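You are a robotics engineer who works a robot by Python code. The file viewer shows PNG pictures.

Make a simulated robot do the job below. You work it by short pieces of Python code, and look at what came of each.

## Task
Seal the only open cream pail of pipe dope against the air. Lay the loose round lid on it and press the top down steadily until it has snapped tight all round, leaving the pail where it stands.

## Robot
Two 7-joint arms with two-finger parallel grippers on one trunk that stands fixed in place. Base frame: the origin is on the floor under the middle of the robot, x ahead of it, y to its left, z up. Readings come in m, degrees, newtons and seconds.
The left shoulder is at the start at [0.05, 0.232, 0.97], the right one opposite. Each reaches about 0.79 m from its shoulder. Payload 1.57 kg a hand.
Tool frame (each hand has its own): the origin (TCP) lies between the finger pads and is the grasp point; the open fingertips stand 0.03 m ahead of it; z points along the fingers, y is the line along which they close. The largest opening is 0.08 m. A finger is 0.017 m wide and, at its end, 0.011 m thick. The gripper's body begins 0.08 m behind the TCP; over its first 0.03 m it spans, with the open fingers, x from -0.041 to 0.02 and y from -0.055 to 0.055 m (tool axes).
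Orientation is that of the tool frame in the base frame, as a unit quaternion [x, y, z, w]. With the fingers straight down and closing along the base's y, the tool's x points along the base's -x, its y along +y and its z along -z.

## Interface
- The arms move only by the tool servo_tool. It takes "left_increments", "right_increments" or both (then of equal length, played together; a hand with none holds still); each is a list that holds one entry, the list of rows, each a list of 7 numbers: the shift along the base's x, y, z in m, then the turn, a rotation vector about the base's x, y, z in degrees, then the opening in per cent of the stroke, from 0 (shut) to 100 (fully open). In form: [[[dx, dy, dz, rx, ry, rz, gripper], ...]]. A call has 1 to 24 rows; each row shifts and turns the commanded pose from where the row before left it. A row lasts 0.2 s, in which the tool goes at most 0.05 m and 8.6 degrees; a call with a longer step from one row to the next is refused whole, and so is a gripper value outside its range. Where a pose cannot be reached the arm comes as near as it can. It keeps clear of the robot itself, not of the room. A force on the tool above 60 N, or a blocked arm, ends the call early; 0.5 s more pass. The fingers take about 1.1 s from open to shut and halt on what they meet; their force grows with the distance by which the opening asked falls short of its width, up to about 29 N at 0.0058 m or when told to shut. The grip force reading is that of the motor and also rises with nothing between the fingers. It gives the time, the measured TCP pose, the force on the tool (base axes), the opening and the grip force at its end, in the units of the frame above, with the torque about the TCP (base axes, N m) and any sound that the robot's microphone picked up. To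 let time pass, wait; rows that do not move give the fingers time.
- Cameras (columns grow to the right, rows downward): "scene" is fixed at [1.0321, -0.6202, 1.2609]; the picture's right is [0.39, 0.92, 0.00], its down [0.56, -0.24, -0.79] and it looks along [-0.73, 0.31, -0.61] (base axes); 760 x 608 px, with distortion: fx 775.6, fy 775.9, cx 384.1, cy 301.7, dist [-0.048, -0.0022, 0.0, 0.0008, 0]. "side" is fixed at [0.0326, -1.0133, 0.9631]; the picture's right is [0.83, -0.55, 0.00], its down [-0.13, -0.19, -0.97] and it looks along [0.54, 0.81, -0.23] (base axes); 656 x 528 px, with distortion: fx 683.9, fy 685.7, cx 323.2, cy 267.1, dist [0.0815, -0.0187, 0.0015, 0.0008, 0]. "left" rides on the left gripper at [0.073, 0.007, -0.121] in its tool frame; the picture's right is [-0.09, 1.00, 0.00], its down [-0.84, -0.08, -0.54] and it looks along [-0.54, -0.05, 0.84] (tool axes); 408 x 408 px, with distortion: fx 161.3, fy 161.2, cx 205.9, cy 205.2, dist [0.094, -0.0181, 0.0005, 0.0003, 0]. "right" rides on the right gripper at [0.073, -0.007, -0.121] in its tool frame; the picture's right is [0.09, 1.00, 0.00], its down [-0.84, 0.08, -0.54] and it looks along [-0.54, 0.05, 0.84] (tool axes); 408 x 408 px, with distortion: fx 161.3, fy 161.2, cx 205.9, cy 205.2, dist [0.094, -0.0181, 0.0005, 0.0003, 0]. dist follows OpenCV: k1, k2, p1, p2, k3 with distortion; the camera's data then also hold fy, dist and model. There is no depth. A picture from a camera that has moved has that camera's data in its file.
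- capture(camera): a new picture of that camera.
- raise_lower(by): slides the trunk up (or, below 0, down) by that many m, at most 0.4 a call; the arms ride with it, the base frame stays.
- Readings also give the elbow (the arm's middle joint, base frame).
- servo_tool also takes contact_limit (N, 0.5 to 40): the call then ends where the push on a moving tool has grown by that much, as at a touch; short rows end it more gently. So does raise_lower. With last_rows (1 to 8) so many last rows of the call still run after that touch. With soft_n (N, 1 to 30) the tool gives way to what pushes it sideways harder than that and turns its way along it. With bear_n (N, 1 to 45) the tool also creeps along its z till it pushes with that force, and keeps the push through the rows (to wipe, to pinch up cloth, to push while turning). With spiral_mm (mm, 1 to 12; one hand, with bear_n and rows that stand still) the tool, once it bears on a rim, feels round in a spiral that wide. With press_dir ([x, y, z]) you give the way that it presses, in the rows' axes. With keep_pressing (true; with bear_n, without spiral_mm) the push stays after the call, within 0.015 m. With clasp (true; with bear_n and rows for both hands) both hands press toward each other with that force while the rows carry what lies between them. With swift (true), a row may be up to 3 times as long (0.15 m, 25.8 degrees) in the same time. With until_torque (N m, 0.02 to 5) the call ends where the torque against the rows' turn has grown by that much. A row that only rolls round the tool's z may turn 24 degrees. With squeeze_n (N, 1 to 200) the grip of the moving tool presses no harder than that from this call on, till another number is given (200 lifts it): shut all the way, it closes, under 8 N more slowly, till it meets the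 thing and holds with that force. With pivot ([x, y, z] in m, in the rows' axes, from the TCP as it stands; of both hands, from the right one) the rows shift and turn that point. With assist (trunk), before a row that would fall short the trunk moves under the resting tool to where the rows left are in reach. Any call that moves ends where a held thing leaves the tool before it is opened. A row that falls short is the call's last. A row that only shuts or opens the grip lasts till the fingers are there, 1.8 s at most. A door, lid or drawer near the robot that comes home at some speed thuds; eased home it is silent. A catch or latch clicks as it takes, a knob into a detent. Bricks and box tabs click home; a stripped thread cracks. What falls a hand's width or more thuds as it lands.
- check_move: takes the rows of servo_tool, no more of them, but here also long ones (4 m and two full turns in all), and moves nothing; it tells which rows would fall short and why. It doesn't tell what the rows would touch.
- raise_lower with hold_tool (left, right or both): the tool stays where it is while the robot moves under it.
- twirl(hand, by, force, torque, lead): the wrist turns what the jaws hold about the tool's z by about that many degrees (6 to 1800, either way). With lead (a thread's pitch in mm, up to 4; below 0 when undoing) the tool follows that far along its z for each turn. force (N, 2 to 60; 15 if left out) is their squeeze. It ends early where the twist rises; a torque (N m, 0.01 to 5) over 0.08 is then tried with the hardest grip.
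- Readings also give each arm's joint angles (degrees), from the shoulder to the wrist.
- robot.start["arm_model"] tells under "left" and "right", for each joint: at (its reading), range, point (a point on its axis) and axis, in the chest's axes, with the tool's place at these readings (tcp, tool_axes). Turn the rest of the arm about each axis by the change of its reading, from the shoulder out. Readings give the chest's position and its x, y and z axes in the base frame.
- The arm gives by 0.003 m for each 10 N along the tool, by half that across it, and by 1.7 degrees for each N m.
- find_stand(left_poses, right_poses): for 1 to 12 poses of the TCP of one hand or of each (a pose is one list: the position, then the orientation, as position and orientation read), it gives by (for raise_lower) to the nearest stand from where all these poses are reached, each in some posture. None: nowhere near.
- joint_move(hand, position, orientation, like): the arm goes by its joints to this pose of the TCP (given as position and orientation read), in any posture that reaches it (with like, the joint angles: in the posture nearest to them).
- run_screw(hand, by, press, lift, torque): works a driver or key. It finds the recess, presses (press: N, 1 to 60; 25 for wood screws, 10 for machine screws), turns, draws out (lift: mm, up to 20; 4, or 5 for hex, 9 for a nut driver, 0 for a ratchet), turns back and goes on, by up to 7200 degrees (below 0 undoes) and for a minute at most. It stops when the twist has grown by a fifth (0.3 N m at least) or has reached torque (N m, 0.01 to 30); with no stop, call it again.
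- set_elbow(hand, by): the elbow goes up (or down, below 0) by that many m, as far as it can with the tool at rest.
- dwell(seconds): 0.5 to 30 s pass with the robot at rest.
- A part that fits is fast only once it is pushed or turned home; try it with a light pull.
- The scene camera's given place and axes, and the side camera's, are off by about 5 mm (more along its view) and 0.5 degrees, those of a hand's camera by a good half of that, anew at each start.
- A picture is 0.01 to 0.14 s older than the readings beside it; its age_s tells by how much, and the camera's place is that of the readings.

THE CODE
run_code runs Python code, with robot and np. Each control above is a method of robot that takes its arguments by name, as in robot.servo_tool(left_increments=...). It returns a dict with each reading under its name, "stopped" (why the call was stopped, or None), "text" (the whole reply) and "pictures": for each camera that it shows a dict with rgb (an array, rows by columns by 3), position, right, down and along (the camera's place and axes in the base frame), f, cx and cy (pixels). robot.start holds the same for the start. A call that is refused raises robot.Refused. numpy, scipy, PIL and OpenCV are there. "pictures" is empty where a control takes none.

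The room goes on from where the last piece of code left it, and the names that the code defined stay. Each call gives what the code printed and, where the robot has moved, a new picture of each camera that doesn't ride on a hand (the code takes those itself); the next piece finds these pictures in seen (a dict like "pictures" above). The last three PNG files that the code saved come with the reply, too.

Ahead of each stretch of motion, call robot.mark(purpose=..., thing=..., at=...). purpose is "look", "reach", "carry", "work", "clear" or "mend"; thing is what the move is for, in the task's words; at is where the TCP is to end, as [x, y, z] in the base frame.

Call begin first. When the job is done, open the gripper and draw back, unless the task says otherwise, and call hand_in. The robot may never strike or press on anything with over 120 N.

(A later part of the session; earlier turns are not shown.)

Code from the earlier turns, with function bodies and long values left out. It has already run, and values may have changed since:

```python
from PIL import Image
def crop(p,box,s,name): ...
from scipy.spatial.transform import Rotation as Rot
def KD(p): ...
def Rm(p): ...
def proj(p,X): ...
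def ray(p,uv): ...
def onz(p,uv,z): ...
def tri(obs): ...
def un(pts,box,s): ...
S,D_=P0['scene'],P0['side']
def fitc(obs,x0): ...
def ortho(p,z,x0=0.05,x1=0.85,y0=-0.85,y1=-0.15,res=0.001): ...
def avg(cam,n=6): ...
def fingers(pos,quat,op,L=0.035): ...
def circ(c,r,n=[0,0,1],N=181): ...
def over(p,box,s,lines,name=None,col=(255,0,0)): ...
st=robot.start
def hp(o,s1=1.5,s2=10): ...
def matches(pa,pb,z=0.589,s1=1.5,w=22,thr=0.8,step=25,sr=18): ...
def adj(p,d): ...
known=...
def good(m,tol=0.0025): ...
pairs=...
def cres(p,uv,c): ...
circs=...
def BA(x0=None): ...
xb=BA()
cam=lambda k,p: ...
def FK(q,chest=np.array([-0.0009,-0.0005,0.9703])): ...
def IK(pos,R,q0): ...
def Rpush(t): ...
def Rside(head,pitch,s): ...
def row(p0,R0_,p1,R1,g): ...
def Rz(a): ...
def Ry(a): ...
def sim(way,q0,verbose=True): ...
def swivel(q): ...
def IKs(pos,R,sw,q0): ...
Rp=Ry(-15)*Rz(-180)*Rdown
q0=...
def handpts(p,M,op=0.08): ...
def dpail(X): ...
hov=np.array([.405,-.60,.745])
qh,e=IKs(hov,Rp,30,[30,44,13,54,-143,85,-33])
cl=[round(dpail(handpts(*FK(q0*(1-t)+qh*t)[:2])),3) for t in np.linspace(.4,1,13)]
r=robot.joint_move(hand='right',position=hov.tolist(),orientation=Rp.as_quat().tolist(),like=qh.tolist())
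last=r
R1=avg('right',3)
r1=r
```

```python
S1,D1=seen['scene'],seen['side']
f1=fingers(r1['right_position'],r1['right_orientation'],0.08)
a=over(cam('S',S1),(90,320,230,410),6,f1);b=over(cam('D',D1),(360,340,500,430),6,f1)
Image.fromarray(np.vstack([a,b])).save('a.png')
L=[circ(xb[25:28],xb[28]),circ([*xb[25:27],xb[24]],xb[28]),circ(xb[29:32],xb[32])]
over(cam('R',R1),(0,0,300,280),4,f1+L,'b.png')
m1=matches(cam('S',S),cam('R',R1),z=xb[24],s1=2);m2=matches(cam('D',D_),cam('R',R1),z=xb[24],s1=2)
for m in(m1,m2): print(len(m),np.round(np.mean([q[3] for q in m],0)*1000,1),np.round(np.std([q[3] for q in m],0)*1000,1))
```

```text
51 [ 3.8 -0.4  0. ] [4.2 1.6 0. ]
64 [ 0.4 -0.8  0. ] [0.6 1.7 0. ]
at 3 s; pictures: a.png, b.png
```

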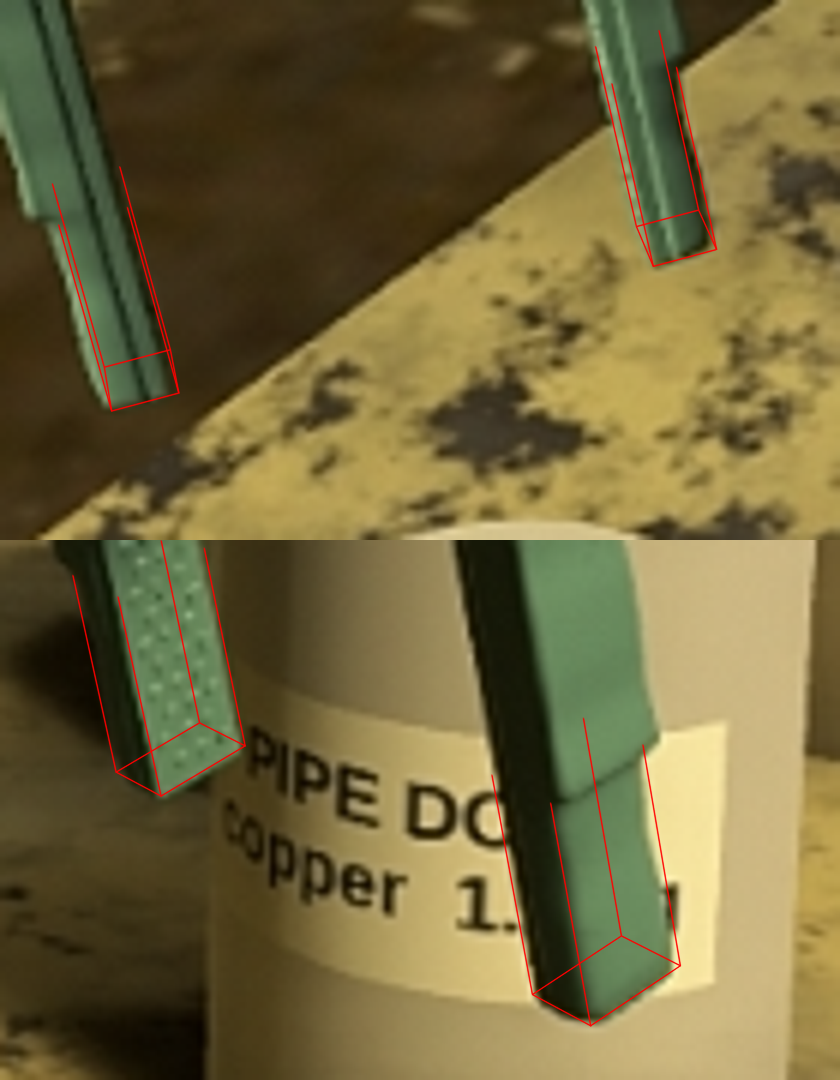

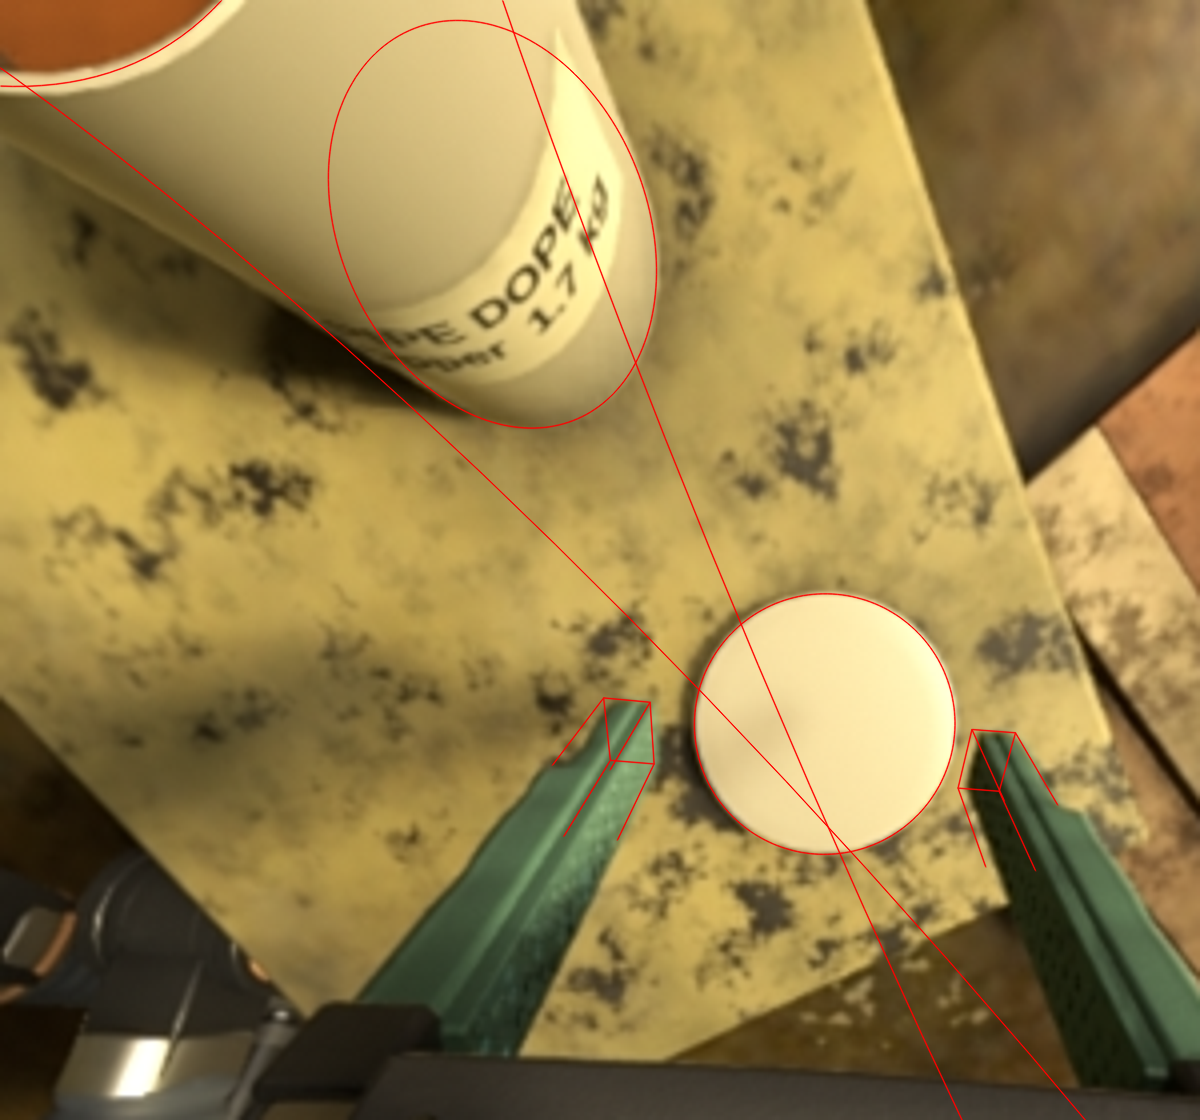

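```python
def tip(r): return np.array(r['right_position'])+Rot.from_quat(r['right_orientation']).apply([0,0,.03])
t1=tip(r1)
known+=[('S',S,t1,proj(cam('S',S),t1)[0]+np.array([-3,-3])/6),('D',D_,t1,proj(cam('D',D_),t1)[0]+np.array([1,0])/6),('R',R1,t1,proj(cam('R',R1),t1)[0]+np.array([3,0])/4)]
m1=[q for q in m1 if np.linalg.norm(q[3])<.004];m2=[q for q in m2 if np.linalg.norm(q[3])<.004]
pairs+=[('S',S,'R',R1,*good(m1),.001),('D',D_,'R',R1,*good(m2),.001)]
circs+=[('R',R1,'rim',un([(5,93),(60,93),(120,82),(170,62),(215,32),(240,6)],(0,0),4)),('R',R1,'lid',un([(695,724),(733,631),(826,593),(918,632),(955,723),(917,816),(826,854),(733,816)],(0,0),4))]
xb=BA(xb)
zt=xb[24];lid=xb[29:33].copy();rim=xb[25:29].copy()
e=onz(cam('S',S),un([(1060,67),(870,208),(680,347),(490,483),(240,667),(84,783)],(0,270),4),zt)
e2=onz(cam('R',R1),un([(668,1059),(830,985),(1008,904)],(0,0),4),zt)
C0=e[:,:2].mean(0);vv=np.linalg.svd(e[:,:2]-C0)[2][0];vv*=np.sign(vv[0]);uu=np.array([-vv[1],vv[0]])
U=lambda X:(np.array(X)[...,:2]-C0)@uu
print(uu,U(e),U(e2),U(lid))
cur=(np.array(r1['right_position']),Rot.from_quat(r1['right_orientation']))
s=-1
for hd in(0,15):
    tail=[([.17,-.607,.61],Rside(0,10,s)),([.207,-.607,.588],Rside(0,0,s)),([.3,-.55,.78],Rside(hd,0,s)),([.485,-.478,.78],Rside(hd,10,s)),([.45,-.478,.78],Rside(hd,10,s)),([.5,-.478,.83],Rside(hd,50,s)),([.555,-.478,.79],Rside(hd,90,s))]
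    r=sim([cur,([.462,-.607,.617],Rp),([.33,-.607,.617],Rp),([.32,-.607,.65],Rp)]+tail,r1['right_joint angles'])
```

```text
rms 0.45254706716502485
[[ 4.42  5.89  0.25  0.27 -0.05  0.24]
 [ 1.07  2.91 -2.64 -0.07 -0.   -0.04]
 [ 1.8   0.25  0.48 -0.07 -0.17 -0.05]
 [ 0.05  0.59  0.24  0.07  0.01  0.08]]
[ 0.5817  0.5551 -0.4777  0.7521  0.055   0.3953 -0.608   0.5929  0.0579]
[0.0006 0.0005 0.0005 0.0005 0.0002 0.0004 0.0003 0.0007 0.0002]
[0.84763994 0.5305719 ] [-0.00048541  0.00050929  0.00057249 -0.00050781 -0.00026045  0.0001719 ] [-0.00173105 -0.00277577 -0.00269871] 0.11982687170222708
[ 0.462 -0.607  0.617] [  31.   46.    9.   51. -140.   83.  -32.] 0.0 [ 0.172 -0.445  0.807]
[ 0.33  -0.607  0.617] [  -6.   45.   37.   82. -132.   91.  -31.] 0.0 [ 0.044 -0.448  0.768]
[ 0.32  -0.607  0.65 ] [  -8.   46.   41.   87. -130.   96.  -29.] 0.0 [ 0.037 -0.454  0.775]
[ 0.17  -0.607  0.61 ] [ -8.  15.  98.  68. -95.  97.  -7.] 0.0 [ 0.006 -0.329  0.695]
[ 0.207 -0.607  0.588] [ -3.  19.  97.  52. -91.  97. -19.] 0.0 [ 0.031 -0.346  0.698]
[ 0.3  -0.55  0.78] [  9.   6.  88. 108. -99.  91.  24.] 0.0 [ 0.094 -0.281  0.683]
[ 0.485 -0.478  0.78 ] [  23.   -3.   60.  109. -133.   76.   31.] 0.0 [ 0.176 -0.236  0.704]
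[ 0.45  -0.478  0.78 ] [  20.   -3.   63.  114. -129.   80.   32.] 0.0 [ 0.158 -0.234  0.696]
[ 0.5   -0.478  0.83 ] [  41.   19.   34.  101. -164.  112.   60.] 0.0 [ 0.243 -0.338  0.774]
[ 0.555 -0.478  0.79 ] [  74.   30.   -7.   36. -164.  111.   69.] 0.0 [ 0.302 -0.376  0.916]
every row is in reach
[ 0.462 -0.607  0.617] [  31.   46.    9.   51. -140.   83.  -32.] 0.0 [ 0.172 -0.445  0.807]
[ 0.33  -0.607  0.617] [  -6.   45.   37.   82. -132.   91.  -31.] 0.0 [ 0.044 -0.448  0.768]
[ 0.32  -0.607  0.65 ] [  -8.   46.   41.   87. -130.   96.  -29.] 0.0 [ 0.037 -0.454  0.775]
[ 0.17  -0.607  0.61 ] [ -8.  15.  98.  68. -95.  97.  -7.] 0.0 [ 0.006 -0.329  0.695]
[ 0.207 -0.607  0.588] [ -3.  19.  97.  52. -91.  97. -19.] 0.0 [ 0.031 -0.346  0.698]
[ 0.3  -0.55  0.78] [  6.  16.  85.  95. -91. 101.  22.] 0.0 [ 0.081 -0.332  0.694]
[ 0.485 -0.478  0.78 ] [  21.   10.   57.   98. -118.   84.   29.] 0.0 [ 0.161 -0.3    0.705]
[ 0.45  -0.478  0.78 ] [  17.    9.   61.  103. -115.   87.   30.] 0.0 [ 0.142 -0.296  0.697]
[ 0.5   -0.478  0.83 ] [  37.   32.   29.   94. -141.  109.   58.] 0.0 [ 0.211 -0.396  0.785]
[ 0.555 -0.478  0.79 ] [  74.   30.   -9.   36. -162.  111.   55.] 0.0 [ 0.301 -0.377  0.917]
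every row is in reach
at 3 s; pictures: scene, side
```

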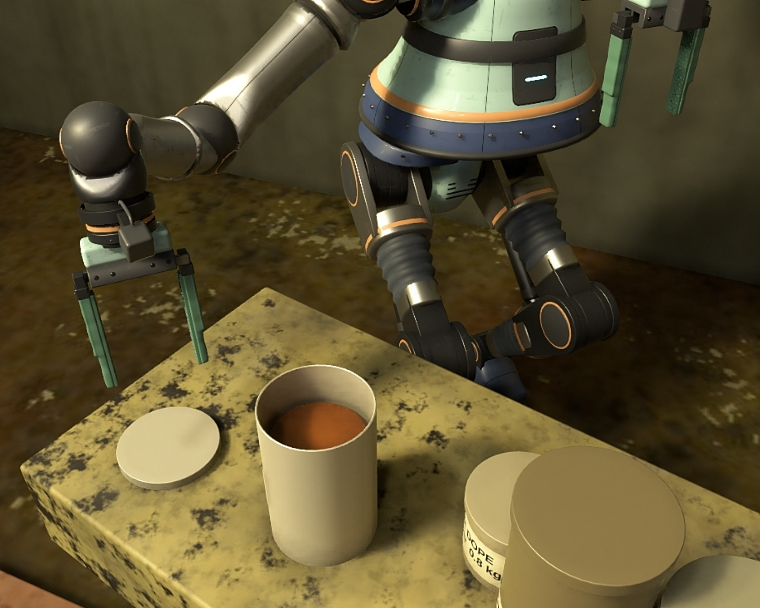

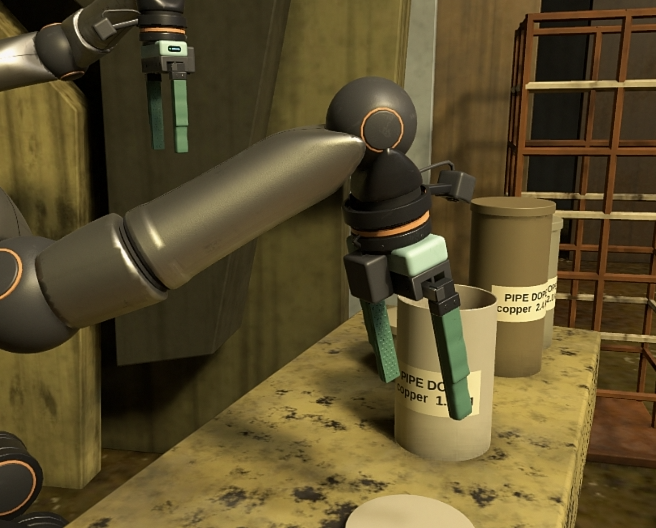

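```python
from scipy.interpolate import PchipInterpolator
from scipy.spatial.transform import Slerp
def pose(r): return np.array(r['right_position']),Rot.from_quat(r['right_orientation'])
def path(way,ts,ease=True):
    # way: list of (pos,Rot,grip); ts: row index of each
    ts=np.array(ts,float);P=np.array([w[0] for w in way],float)
    if ease: f=PchipInterpolator(np.r_[ts[0]-1,ts,ts[-1]+1],np.vstack([P[0],P,P[-1]]))
    else: f=PchipInterpolator(ts,P)
    sl=Slerp(ts,Rot.concatenate([w[1] for w in way]));T=np.arange(ts[-1]+1)
    return [(f(t),sl(t),float(np.interp(t,ts,[w[2] for w in way]))) for t in T]
def rows_of(ps): return [row(a[0],a[1],b[0],b[1],b[2]) for a,b in zip(ps,ps[1:])]
def show(r):
    print('\n'.join(l for l in r['text'].split('\n') if not l.startswith(('left_','chest axes'))))
def go(ps,**kw):
    global last
    rows=rows_of(ps); c=robot.check_move(right_increments=[rows])['text']
    assert c.startswith('every row'),c
    last=robot.servo_tool(right_increments=[rows],**kw); show(last); return last
p,R=pose(last); yl=lid[1]; zp=zt+.004+.0312
ps=path([(p,R,100),([.452,yl,.665],Rp,60),([.461,yl,zp],Rp,60)],[0,4,9])
print(min(dpail(handpts(a[0],a[1].as_matrix())) for a in ps))
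r2=go(ps)
R2=avg('right',2)
f2=fingers(r2['right_position'],r2['right_orientation'],r2['right_opening'])
over(cam('R',R2),(100,130,310,290),5,f2+[circ(lid[:3],lid[3])],'a.png')
S2=avg('scene',2);over(cam('S',S2),(100,390,240,510),7,f2+[circ(lid[:3],lid[3])],'b.png');
```

```text
0.04884370881908654
t: 5.0
right_position: [0.4617, -0.6083, 0.6153]
right_orientation: [0.991, 0.001, 0.131, 0.002]
right_wrist_force: [0.4, 0.1, -0.2]
right_wrist_torque: [0.01, 0.01, 0.03]
right_opening: 0.0475
right_grasp_force: 0.2
right_joint angles: [30.6, 49.0, 2.7, 51.6, -134.0, 80.8, -30.0]
right_elbow: [0.1632, -0.4546, 0.8126]
right joints allow a turn about the tool's z of: [210.0, -150.0]
trunk travel left (down, up): [-0.139, 0.304]
chest position: [0.0006, -0.0004, 0.9703]
at 5 s; pictures: scene, side, a.png, b.png
```

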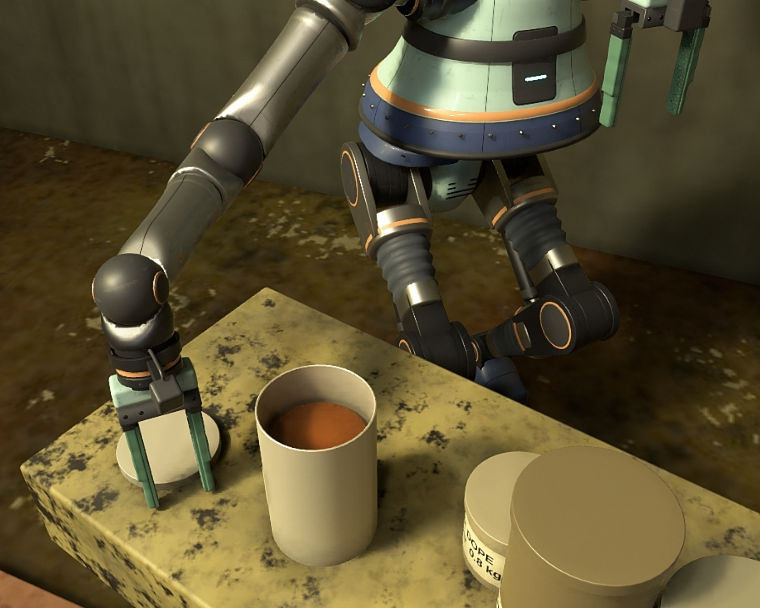

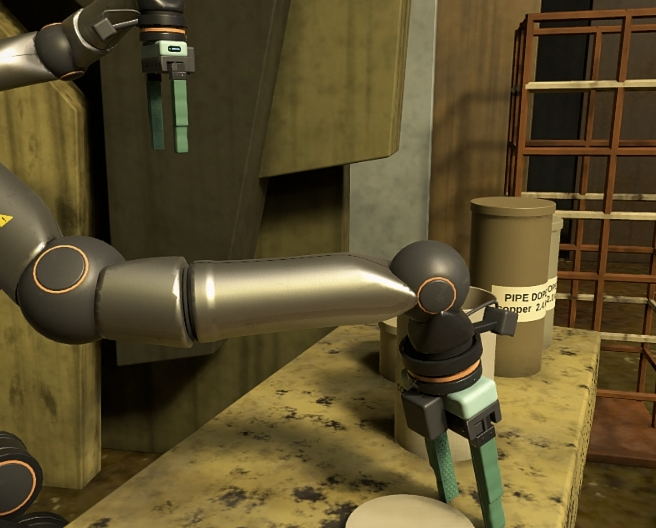

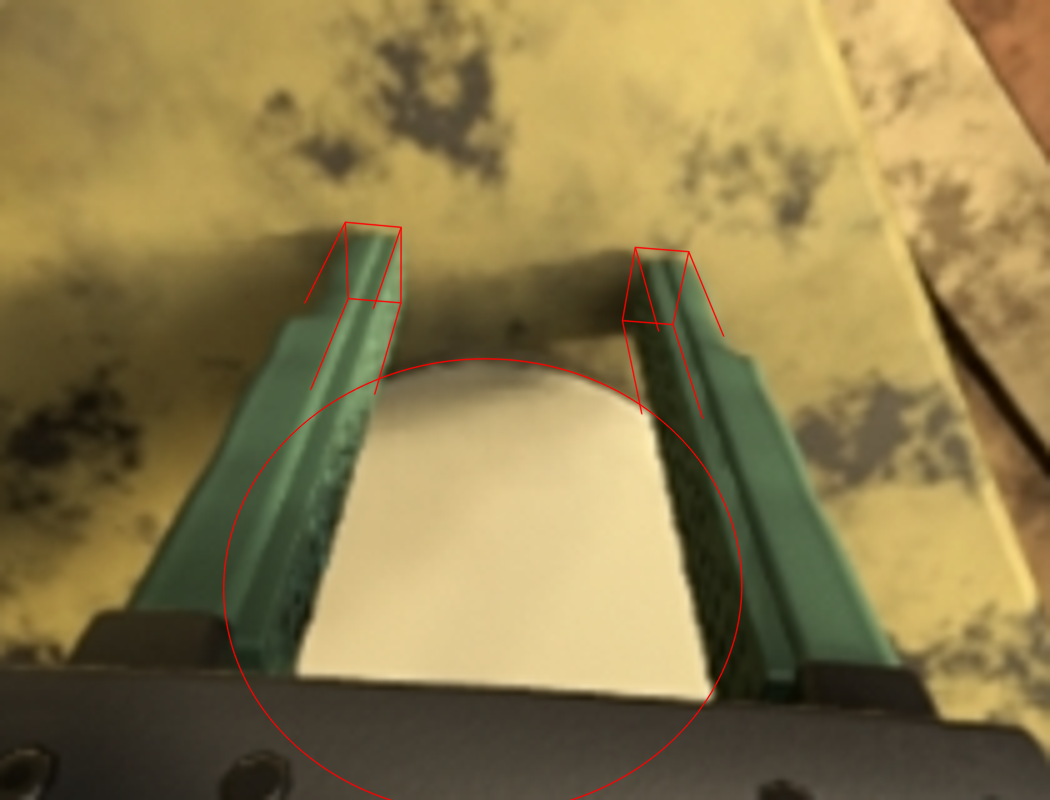

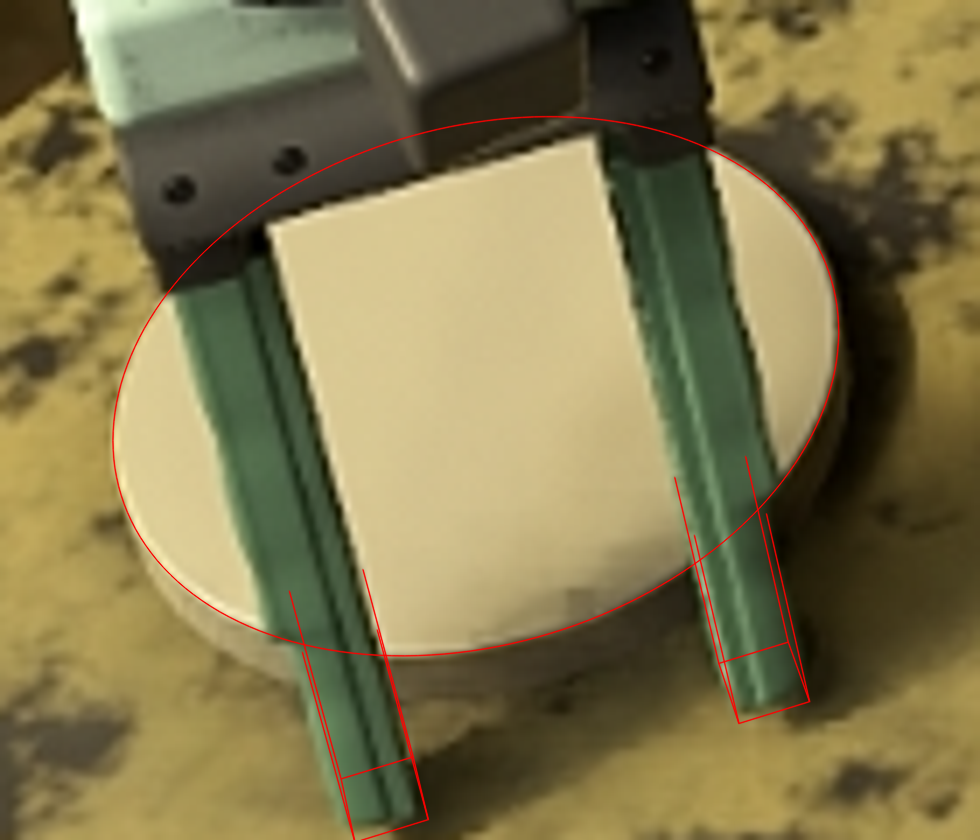

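```python
p,R=pose(last); tgt=np.array([.3345,yl,p[2]+.0005])
robot.mark(purpose='work',thing='loose round lid',at=tgt.tolist())
d=np.array([.5,.8,1,1,1,1,1,1,1,1,1,.9,.7,.5,.25]);d=np.r_[0,np.cumsum(d)/d.sum()]
r3=go([(p+(tgt-p)*t,R,60) for t in d])
R3=avg('right',2);S3=avg('scene',3)
f3=fingers(r3['right_position'],r3['right_orientation'],r3['right_opening'])
edge=np.array([[*(C0+vv*t),zt] for t in np.linspace(-.2,.15,30)])
lid2=lid.copy();lid2[0]=.279
over(cam('R',R3),(100,130,310,290),5,f3+[circ(lid2[:3],lid2[3]),edge],'a.png')
over(cam('S',S3),(80,330,220,460),7,f3+[circ(lid2[:3],lid2[3]),edge],'b.png');
```

```text
t: 8.3
right_position: [0.3345, -0.6079, 0.6176]
right_orientation: [0.991, 0.0, 0.133, 0.004]
right_wrist_force: [0.3, -0.2, -0.2]
right_wrist_torque: [-0.07, 0.0, 0.0]
right_opening: 0.0473
right_grasp_force: 0.3
right_joint angles: [-10.3, 49.9, 32.3, 81.8, -125.6, 85.4, -26.9]
right_elbow: [0.0344, -0.4651, 0.787]
right joints allow a turn about the tool's z of: [220.0, -150.0]
trunk travel left (down, up): [-0.139, 0.304]
chest position: [0.0003, -0.0003, 0.9709]
at 8 s; pictures: scene, side, a.png, b.png
```

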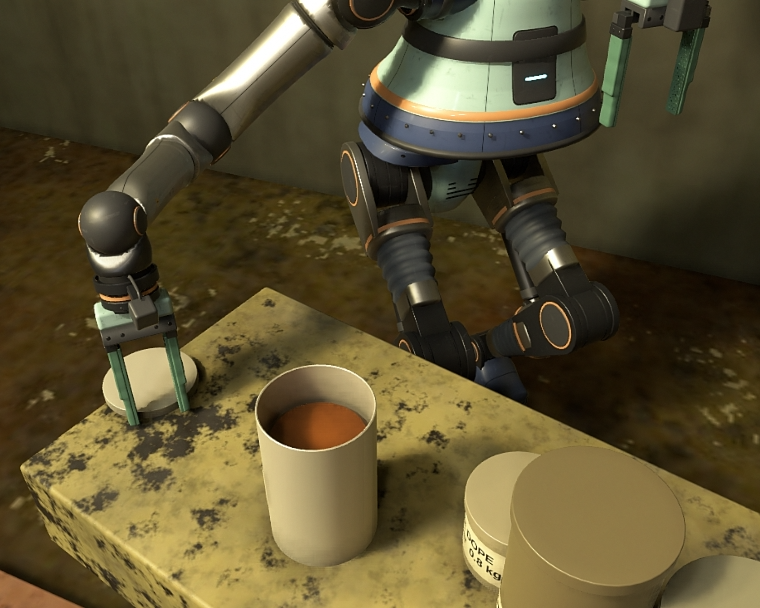

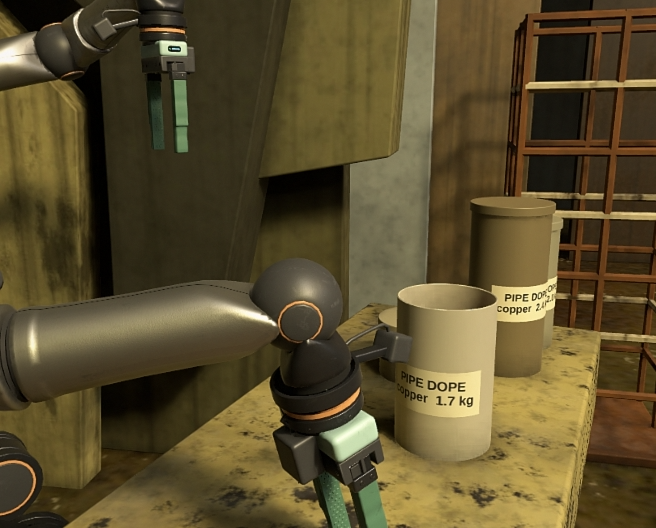

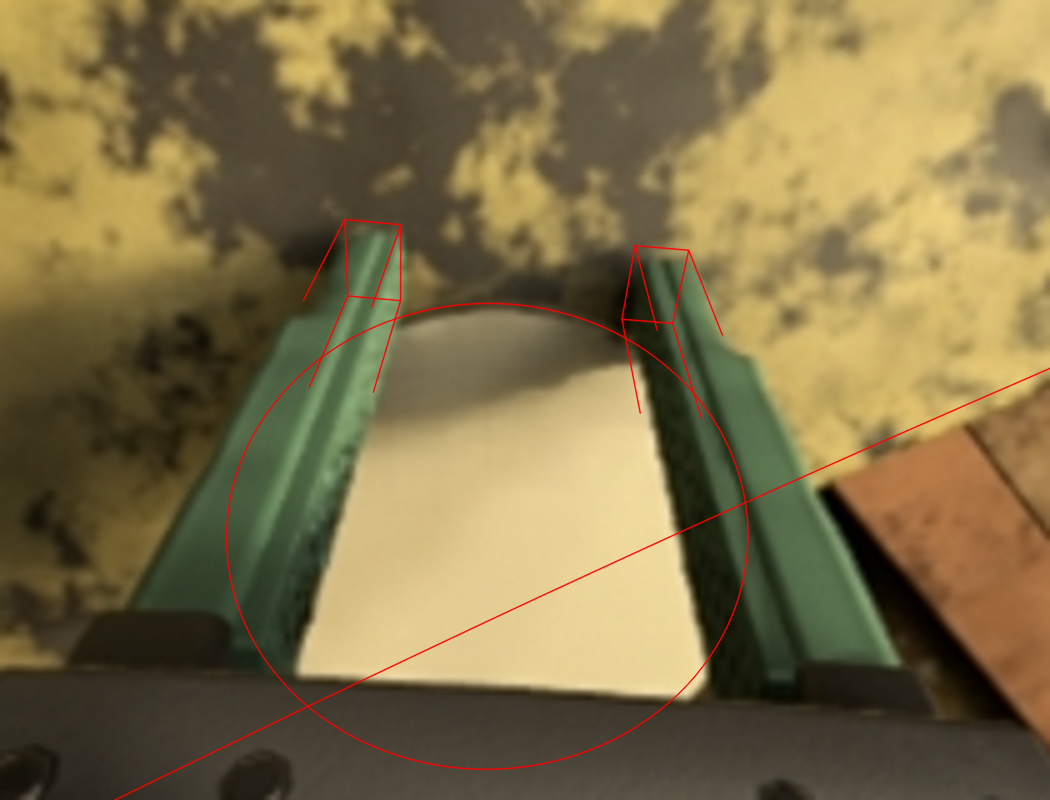

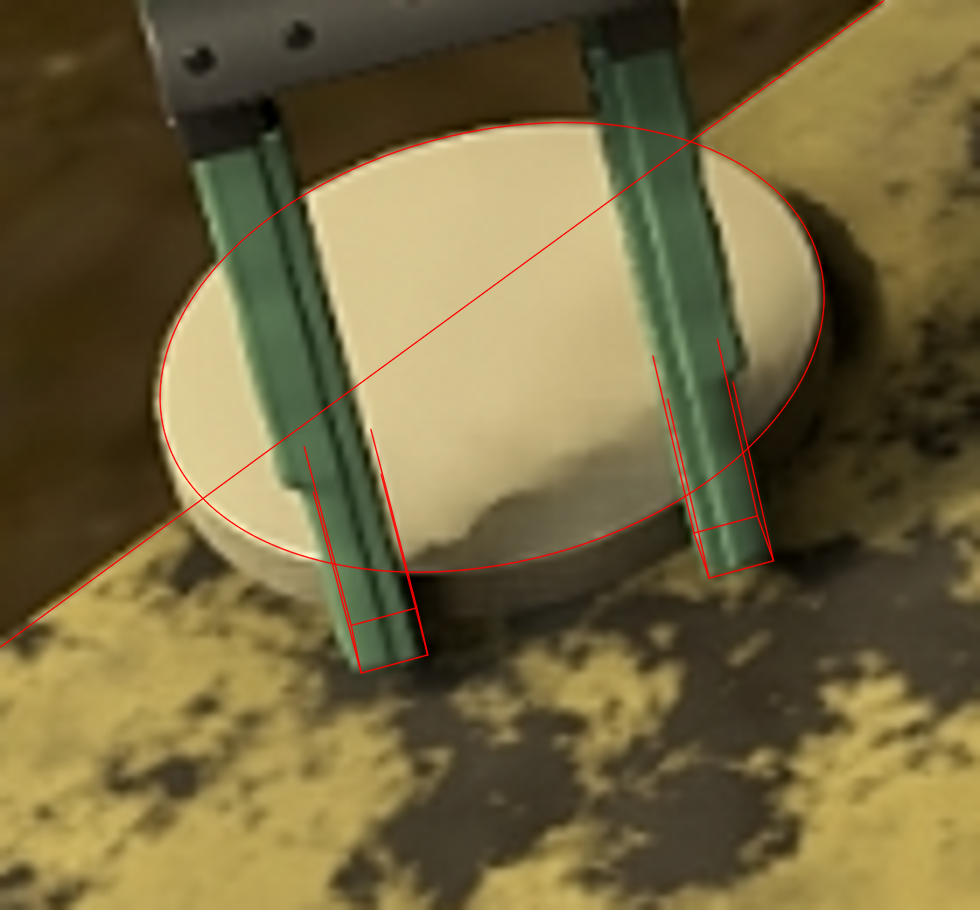

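```python
lid2[:2]=[.2788,-.6085]; yl=lid2[1]; zg=zt+.0056
Rg=Rside(0,0,-1)
p,R=pose(last); sl=Slerp([0,1],Rot.concatenate([R,Rg]))
grasp=np.array([lid2[0]-lid2[3]+.017-.03,yl,zg])
way=[(p,R,60),([.337,yl,.645],R,60),([.29,yl,.675],sl(.25),60),([.19,yl,.645],sl(.65),60),([.165,yl,.598],sl(.93),60),([.168,yl,zg+.001],Rg,60),([.18,yl,zg],Rg,60)]
ps=path(way,[0,2,6,12,16,18,20])
def dlid(X):
    dr=np.maximum(np.linalg.norm(X[:,:2]-lid2[:2],axis=1)-lid2[3],0); dz=np.maximum(X[:,2]-lid2[2],0); return np.hypot(dr,dz).min()
def dtab(X): return np.hypot(np.maximum(-U(X)-.003,0),np.maximum(X[:,2]-zt,0)).min()
cl=np.array([(dlid(handpts(a[0],a[1].as_matrix(),.048)),dtab(handpts(a[0],a[1].as_matrix(),.048))) for a in ps]);print(np.round(cl.T,3))
print(max(np.linalg.norm(w[3:6]) for w in rows_of(ps)))
assert cl[2:].min()>.008
robot.mark(purpose='reach',thing='loose round lid',at=grasp.tolist())
r4=go(ps)
R4=avg('right',3);S4=avg('scene',3)
f4=fingers(r4['right_position'],r4['right_orientation'],r4['right_opening'])
LL=[circ(lid2[:3],lid2[3]),circ([*lid2[:2],zt],lid2[3])]
over(cam('R',R4),(100,70,310,290),5,f4+LL,'a.png')
over(cam('S',S4),(80,300,220,440),7,f4+LL[:1],'b.png');
```

```text
[[0.002 0.006 0.021 0.029 0.035 0.04  0.041 0.038 0.033 0.027 0.02  0.015
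  0.017 0.019 0.022 0.027 0.028 0.026 0.023 0.017 0.011]
 [0.004 0.016 0.032 0.04  0.047 0.051 0.052 0.049 0.044 0.04  0.041 0.043
  0.045 0.044 0.044 0.046 0.045 0.043 0.04  0.035 0.03 ]]
7.831608067356258
t: 12.5
right_position: [0.1802, -0.6083, 0.5863]
right_orientation: [0.502, -0.498, 0.5, -0.501]
right_wrist_force: [0.3, -0.6, 0.4]
right_wrist_torque: [0.03, -0.01, -0.02]
right_opening: 0.0475
right_grasp_force: 0.1
right_joint angles: [-12.2, 20.0, 89.1, 48.6, -77.9, 94.1, -21.2]
right_elbow: [-0.0086, -0.3523, 0.7073]
right joints allow a turn about the tool's z of: [190.0, -150.0]
trunk travel left (down, up): [-0.139, 0.304]
chest position: [0.0003, -0.0003, 0.9704]
at 13 s; pictures: scene, side, a.png, b.png
```

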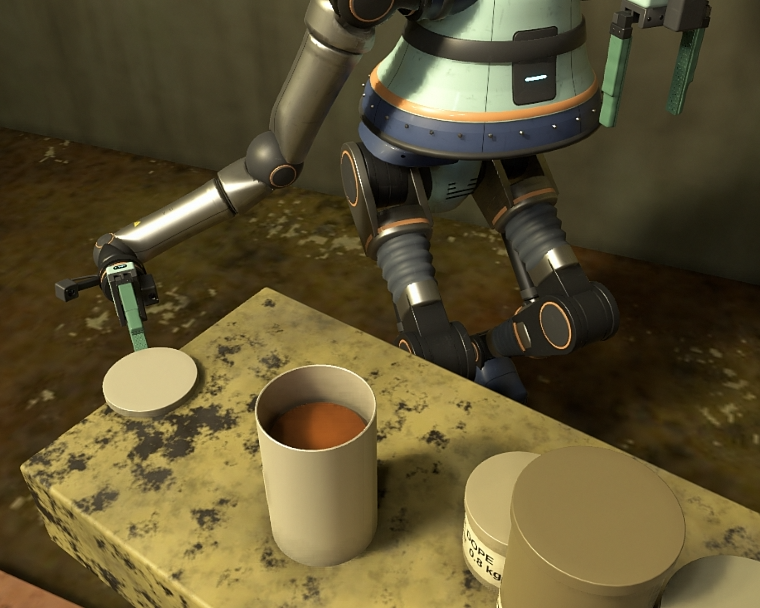

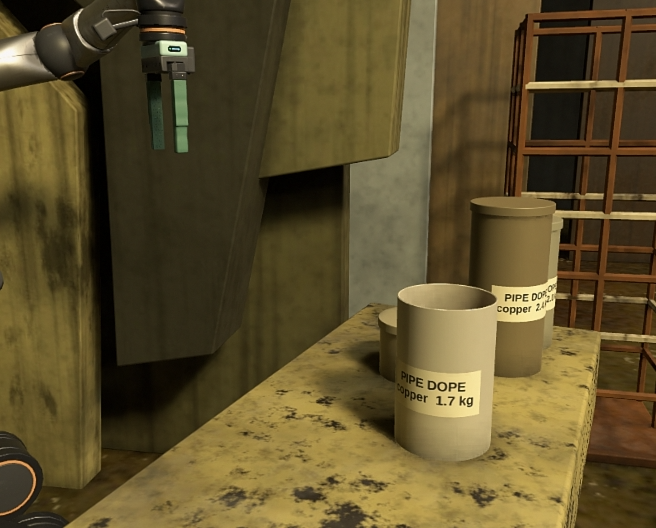

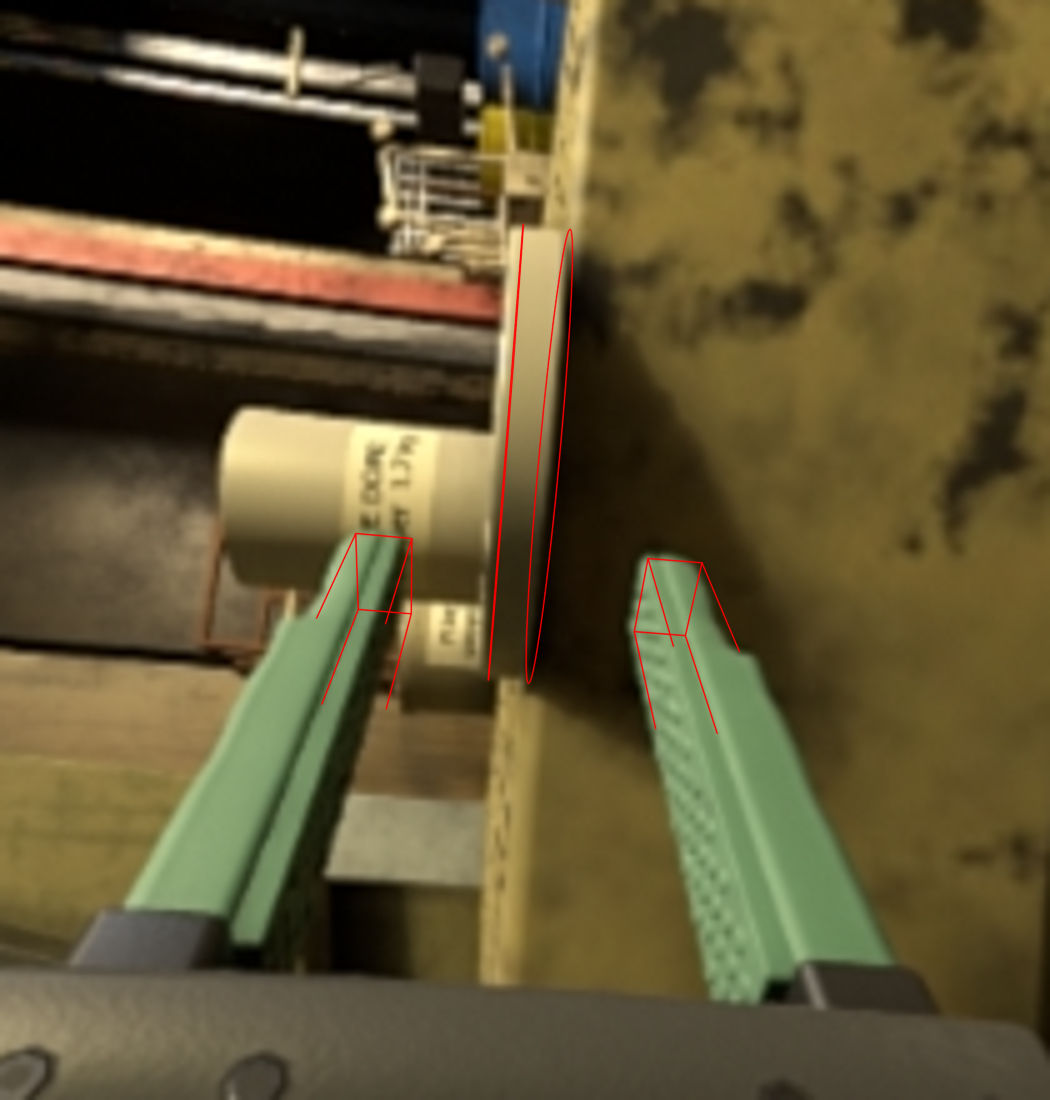

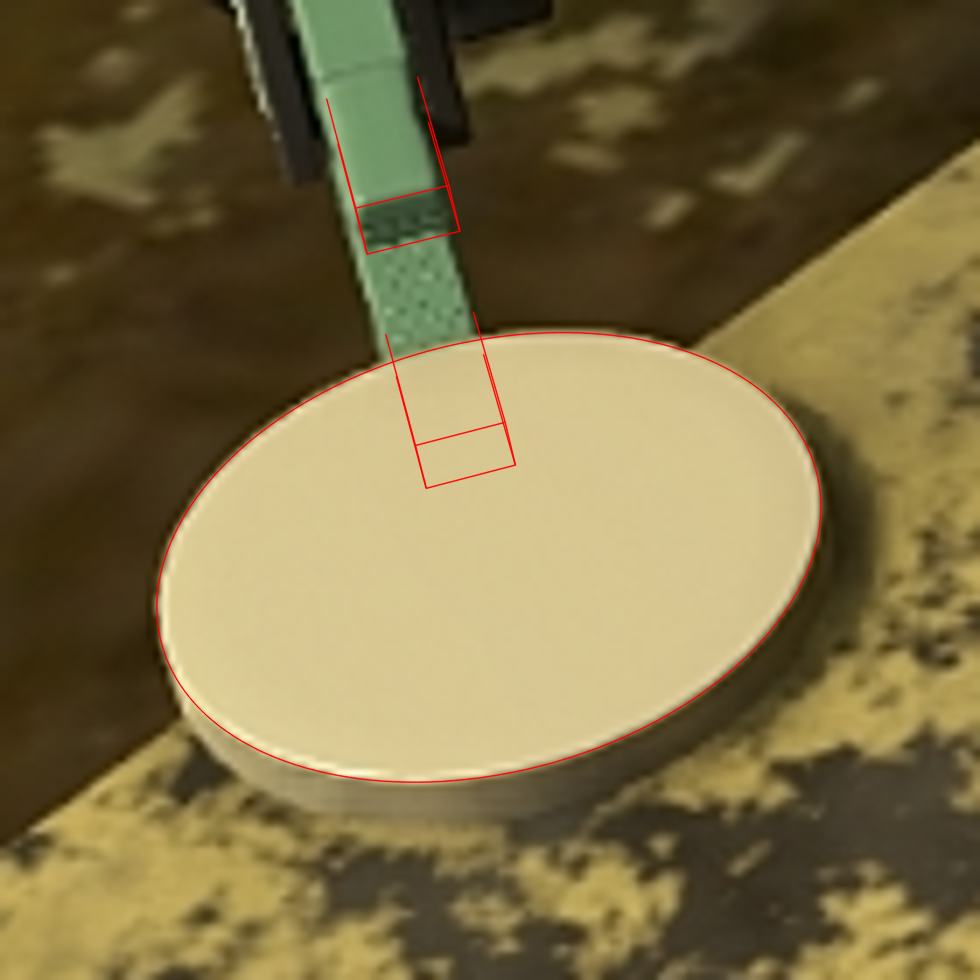

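```python
p,R=pose(last); g=grasp.copy(); g[2]=.5878
ps=path([(p,R,60),(g,Rg,34)],[0,4])
r5=go(ps+[(g,Rg,0)],squeeze_n=18)
R5=avg('right',3);S5=avg('scene',3)
f5=fingers(r5['right_position'],r5['right_orientation'],r5['right_opening'])
over(cam('R',R5),(130,70,290,290),5,f5+LL,'a.png')
over(cam('S',S5),(80,300,220,440),7,f5+LL[:1],'b.png');
```

```text
t: 14.6
right_position: [0.208, -0.6087, 0.5899]
right_orientation: [-0.499, 0.497, -0.5, 0.504]
right_wrist_force: [0.8, 0.0, -0.6]
right_wrist_torque: [0.02, -0.05, -0.02]
right_opening: 0.0111
right_grasp_force: 15.9
right_joint angles: [-8.6, 19.4, 88.7, 50.7, -80.9, 92.3, -19.6]
right_elbow: [0.0112, -0.3493, 0.7033]
right joints allow a turn about the tool's z of: [190.0, -150.0]
trunk travel left (down, up): [-0.139, 0.304]
chest position: [0.0003, -0.0003, 0.9706]
at 15 s; pictures: scene, side, a.png, b.png
```

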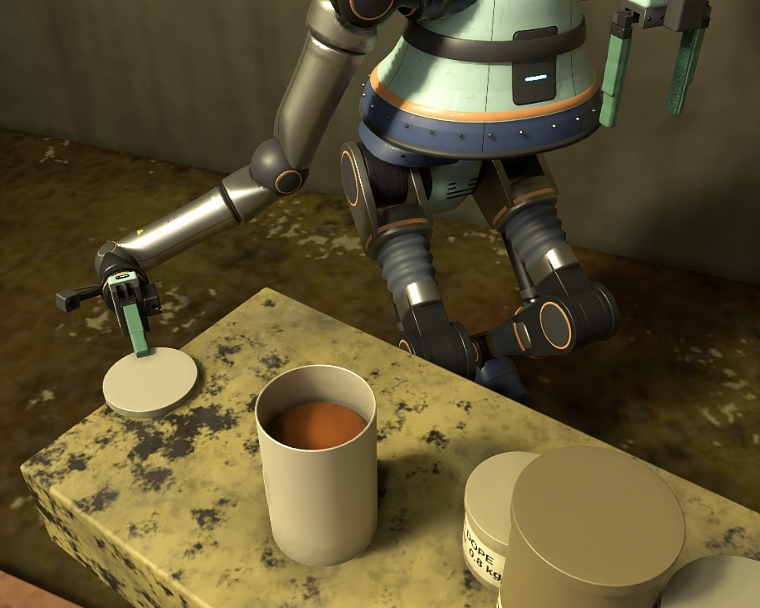

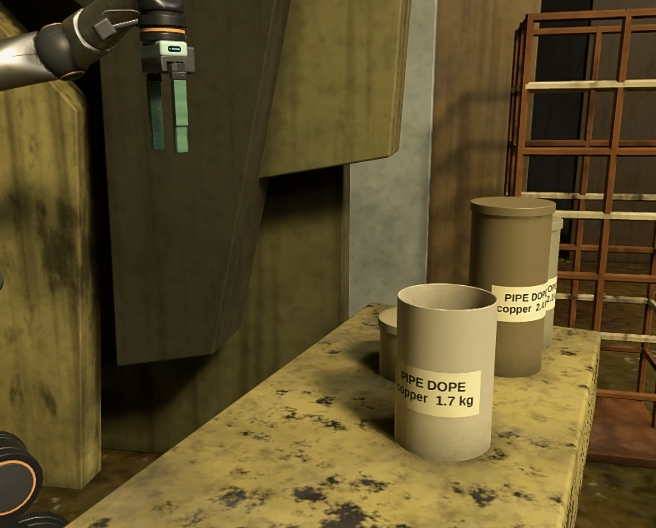

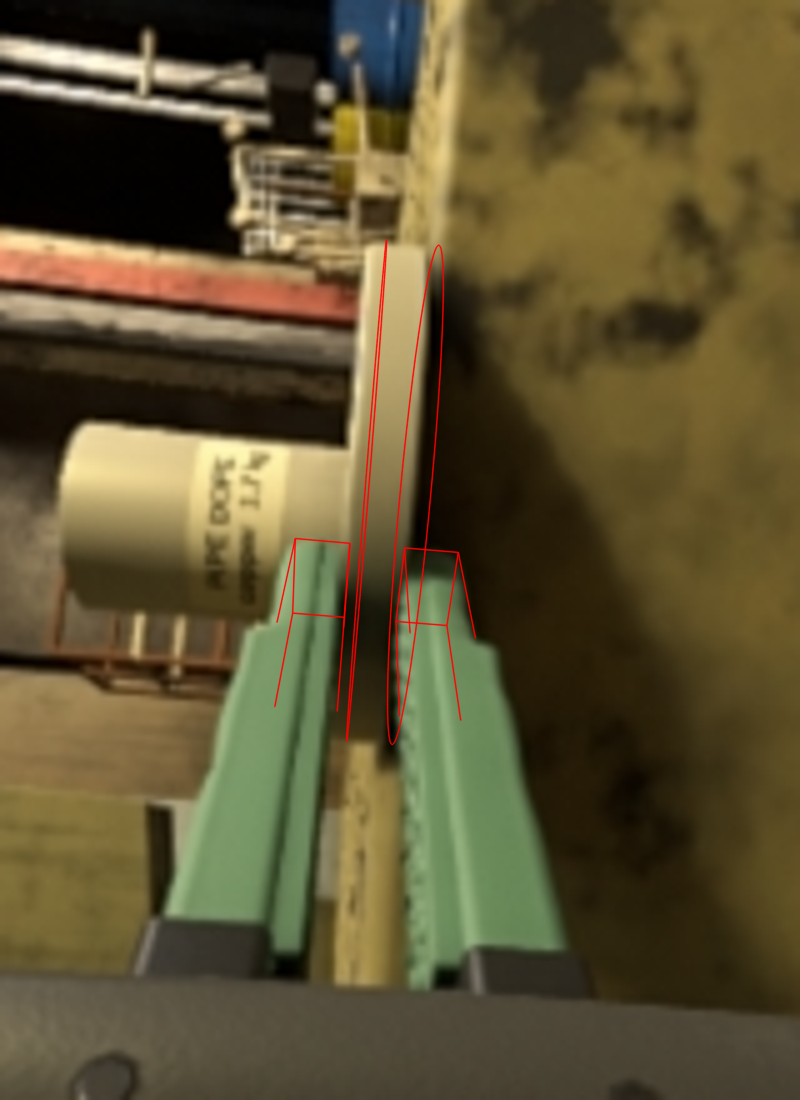

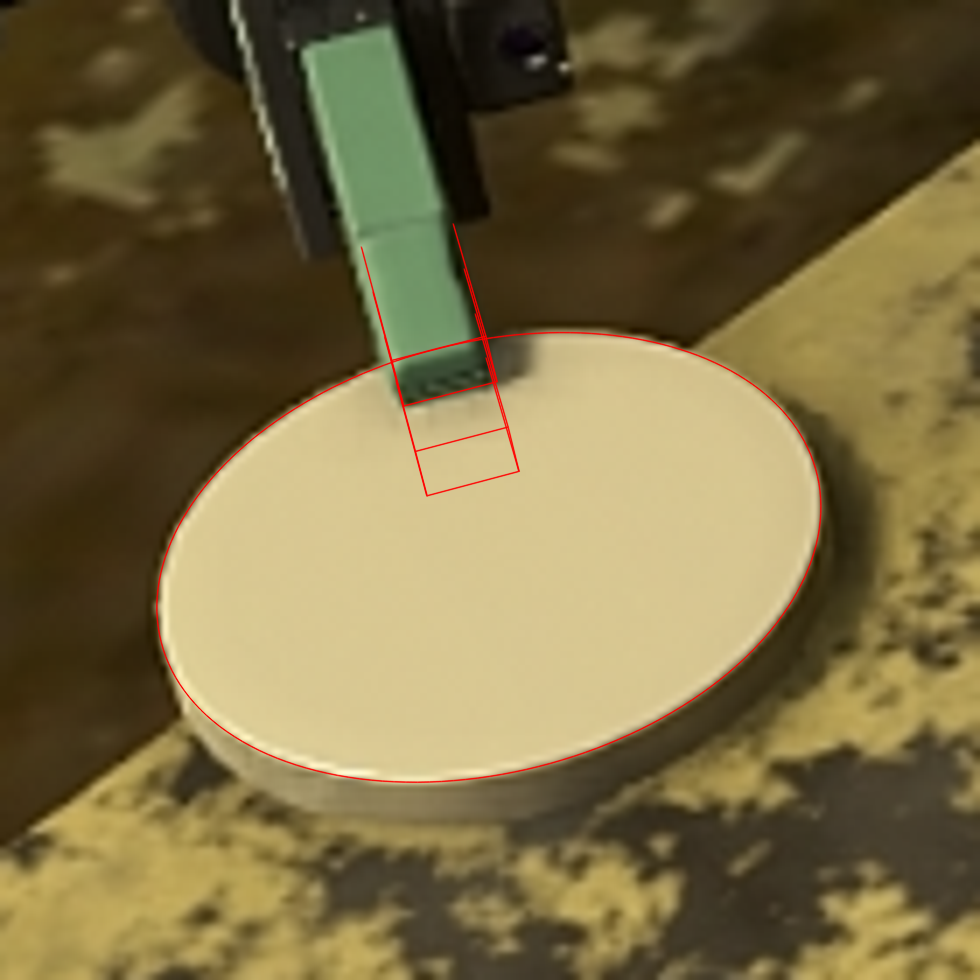

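```python
p,R=pose(last); hd=15; H=np.array([np.cos(np.radians(hd)),np.sin(np.radians(hd)),0]); Wv=np.array([-H[1],H[0],0])
print('lid in tool',R.inv().apply(lid2[:3]-p))
hv=np.array([rim[0],rim[1],.812])-H*(.071-.004); Rh=Rside(hd,4,-1)
sim([(p,R),([.33,-.56,.79],Rside(8,0,-1)),(hv,Rh),(hv-[0,0,.03],Rside(hd,10,-1)),(hv-[0,0,.03]-.03*H,Rside(hd,10,-1)),([.5,-.49,.82],Rside(hd,50,-1)),([.555,-.478,.78],Rside(hd,90,-1))],last['right_joint angles'])
way=[(p,R,0),(p+[.002,0,.03],R,0),([.25,-.595,.715],Rside(3,0,-1),0),([.345,-.555,.805],Rside(8,1,-1),0),(hv,Rh,0)]
ps=path(way,[0,3,7,12,20])
print(max(np.linalg.norm(w[:3]) for w in rows_of(ps)), min(dtab(handpts(a[0],a[1].as_matrix(),.012)) for a in ps))
robot.mark(purpose='carry',thing='loose round lid',at=(hv-[0,0,.035]).tolist())
r6=go(ps)
R6=avg('right',3);S6=avg('scene',4);D6=avg('side',4)
crop(R6,(130,70,310,290),5,'a.png');crop(S6,(230,280,410,480),5,'b.png');crop(D6,(360,200,530,340),6,'c.png')
```

```text
lid in tool [ 0.00021937 -0.00246225  0.07082191]
[ 0.33 -0.56  0.79] [ -0.  16.  76.  99. -89.  83.  24.] 0.0 [ 0.052 -0.33   0.692]
[ 0.49  -0.495  0.812] [  15.   18.   51.   95. -105.   73.   31.] 0.0 [ 0.134 -0.34   0.709]
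[ 0.49  -0.495  0.782] [  14.   19.   49.   94. -108.   74.   32.] 0.0 [ 0.126 -0.343  0.708]
[ 0.461 -0.503  0.782] [  10.   19.   53.   96. -106.   77.   32.] 0.0 [ 0.108 -0.344  0.704]
[ 0.5  -0.49  0.82] [  30.   42.   22.   91. -128.   99.   64.] 0.0 [ 0.171 -0.437  0.795]
[ 0.555 -0.478  0.78 ] [  73.   33.  -19.   37. -151.  108.   58.] 0.0 [ 0.294 -0.388  0.916]
every row is in reach
0.030916608587276705 0.005937142602830255
t: 19.1
right_position: [0.4902, -0.4948, 0.8107]
right_orientation: [0.581, -0.448, 0.415, -0.538]
right_wrist_force: [0.7, 0.6, -0.4]
right_wrist_torque: [-0.04, -0.01, 0.01]
right_opening: 0.011
right_grasp_force: 16.6
right_joint angles: [13.4, 19.4, 49.7, 95.0, -103.7, 71.4, 31.9]
right_elbow: [0.1274, -0.3464, 0.7069]
right joints allow a turn about the tool's z of: [180.0, -200.0]
trunk travel left (down, up): [-0.139, 0.304]
chest position: [0.0003, -0.0003, 0.9711]
at 19 s; pictures: scene, side, a.png, b.png, c.png
```

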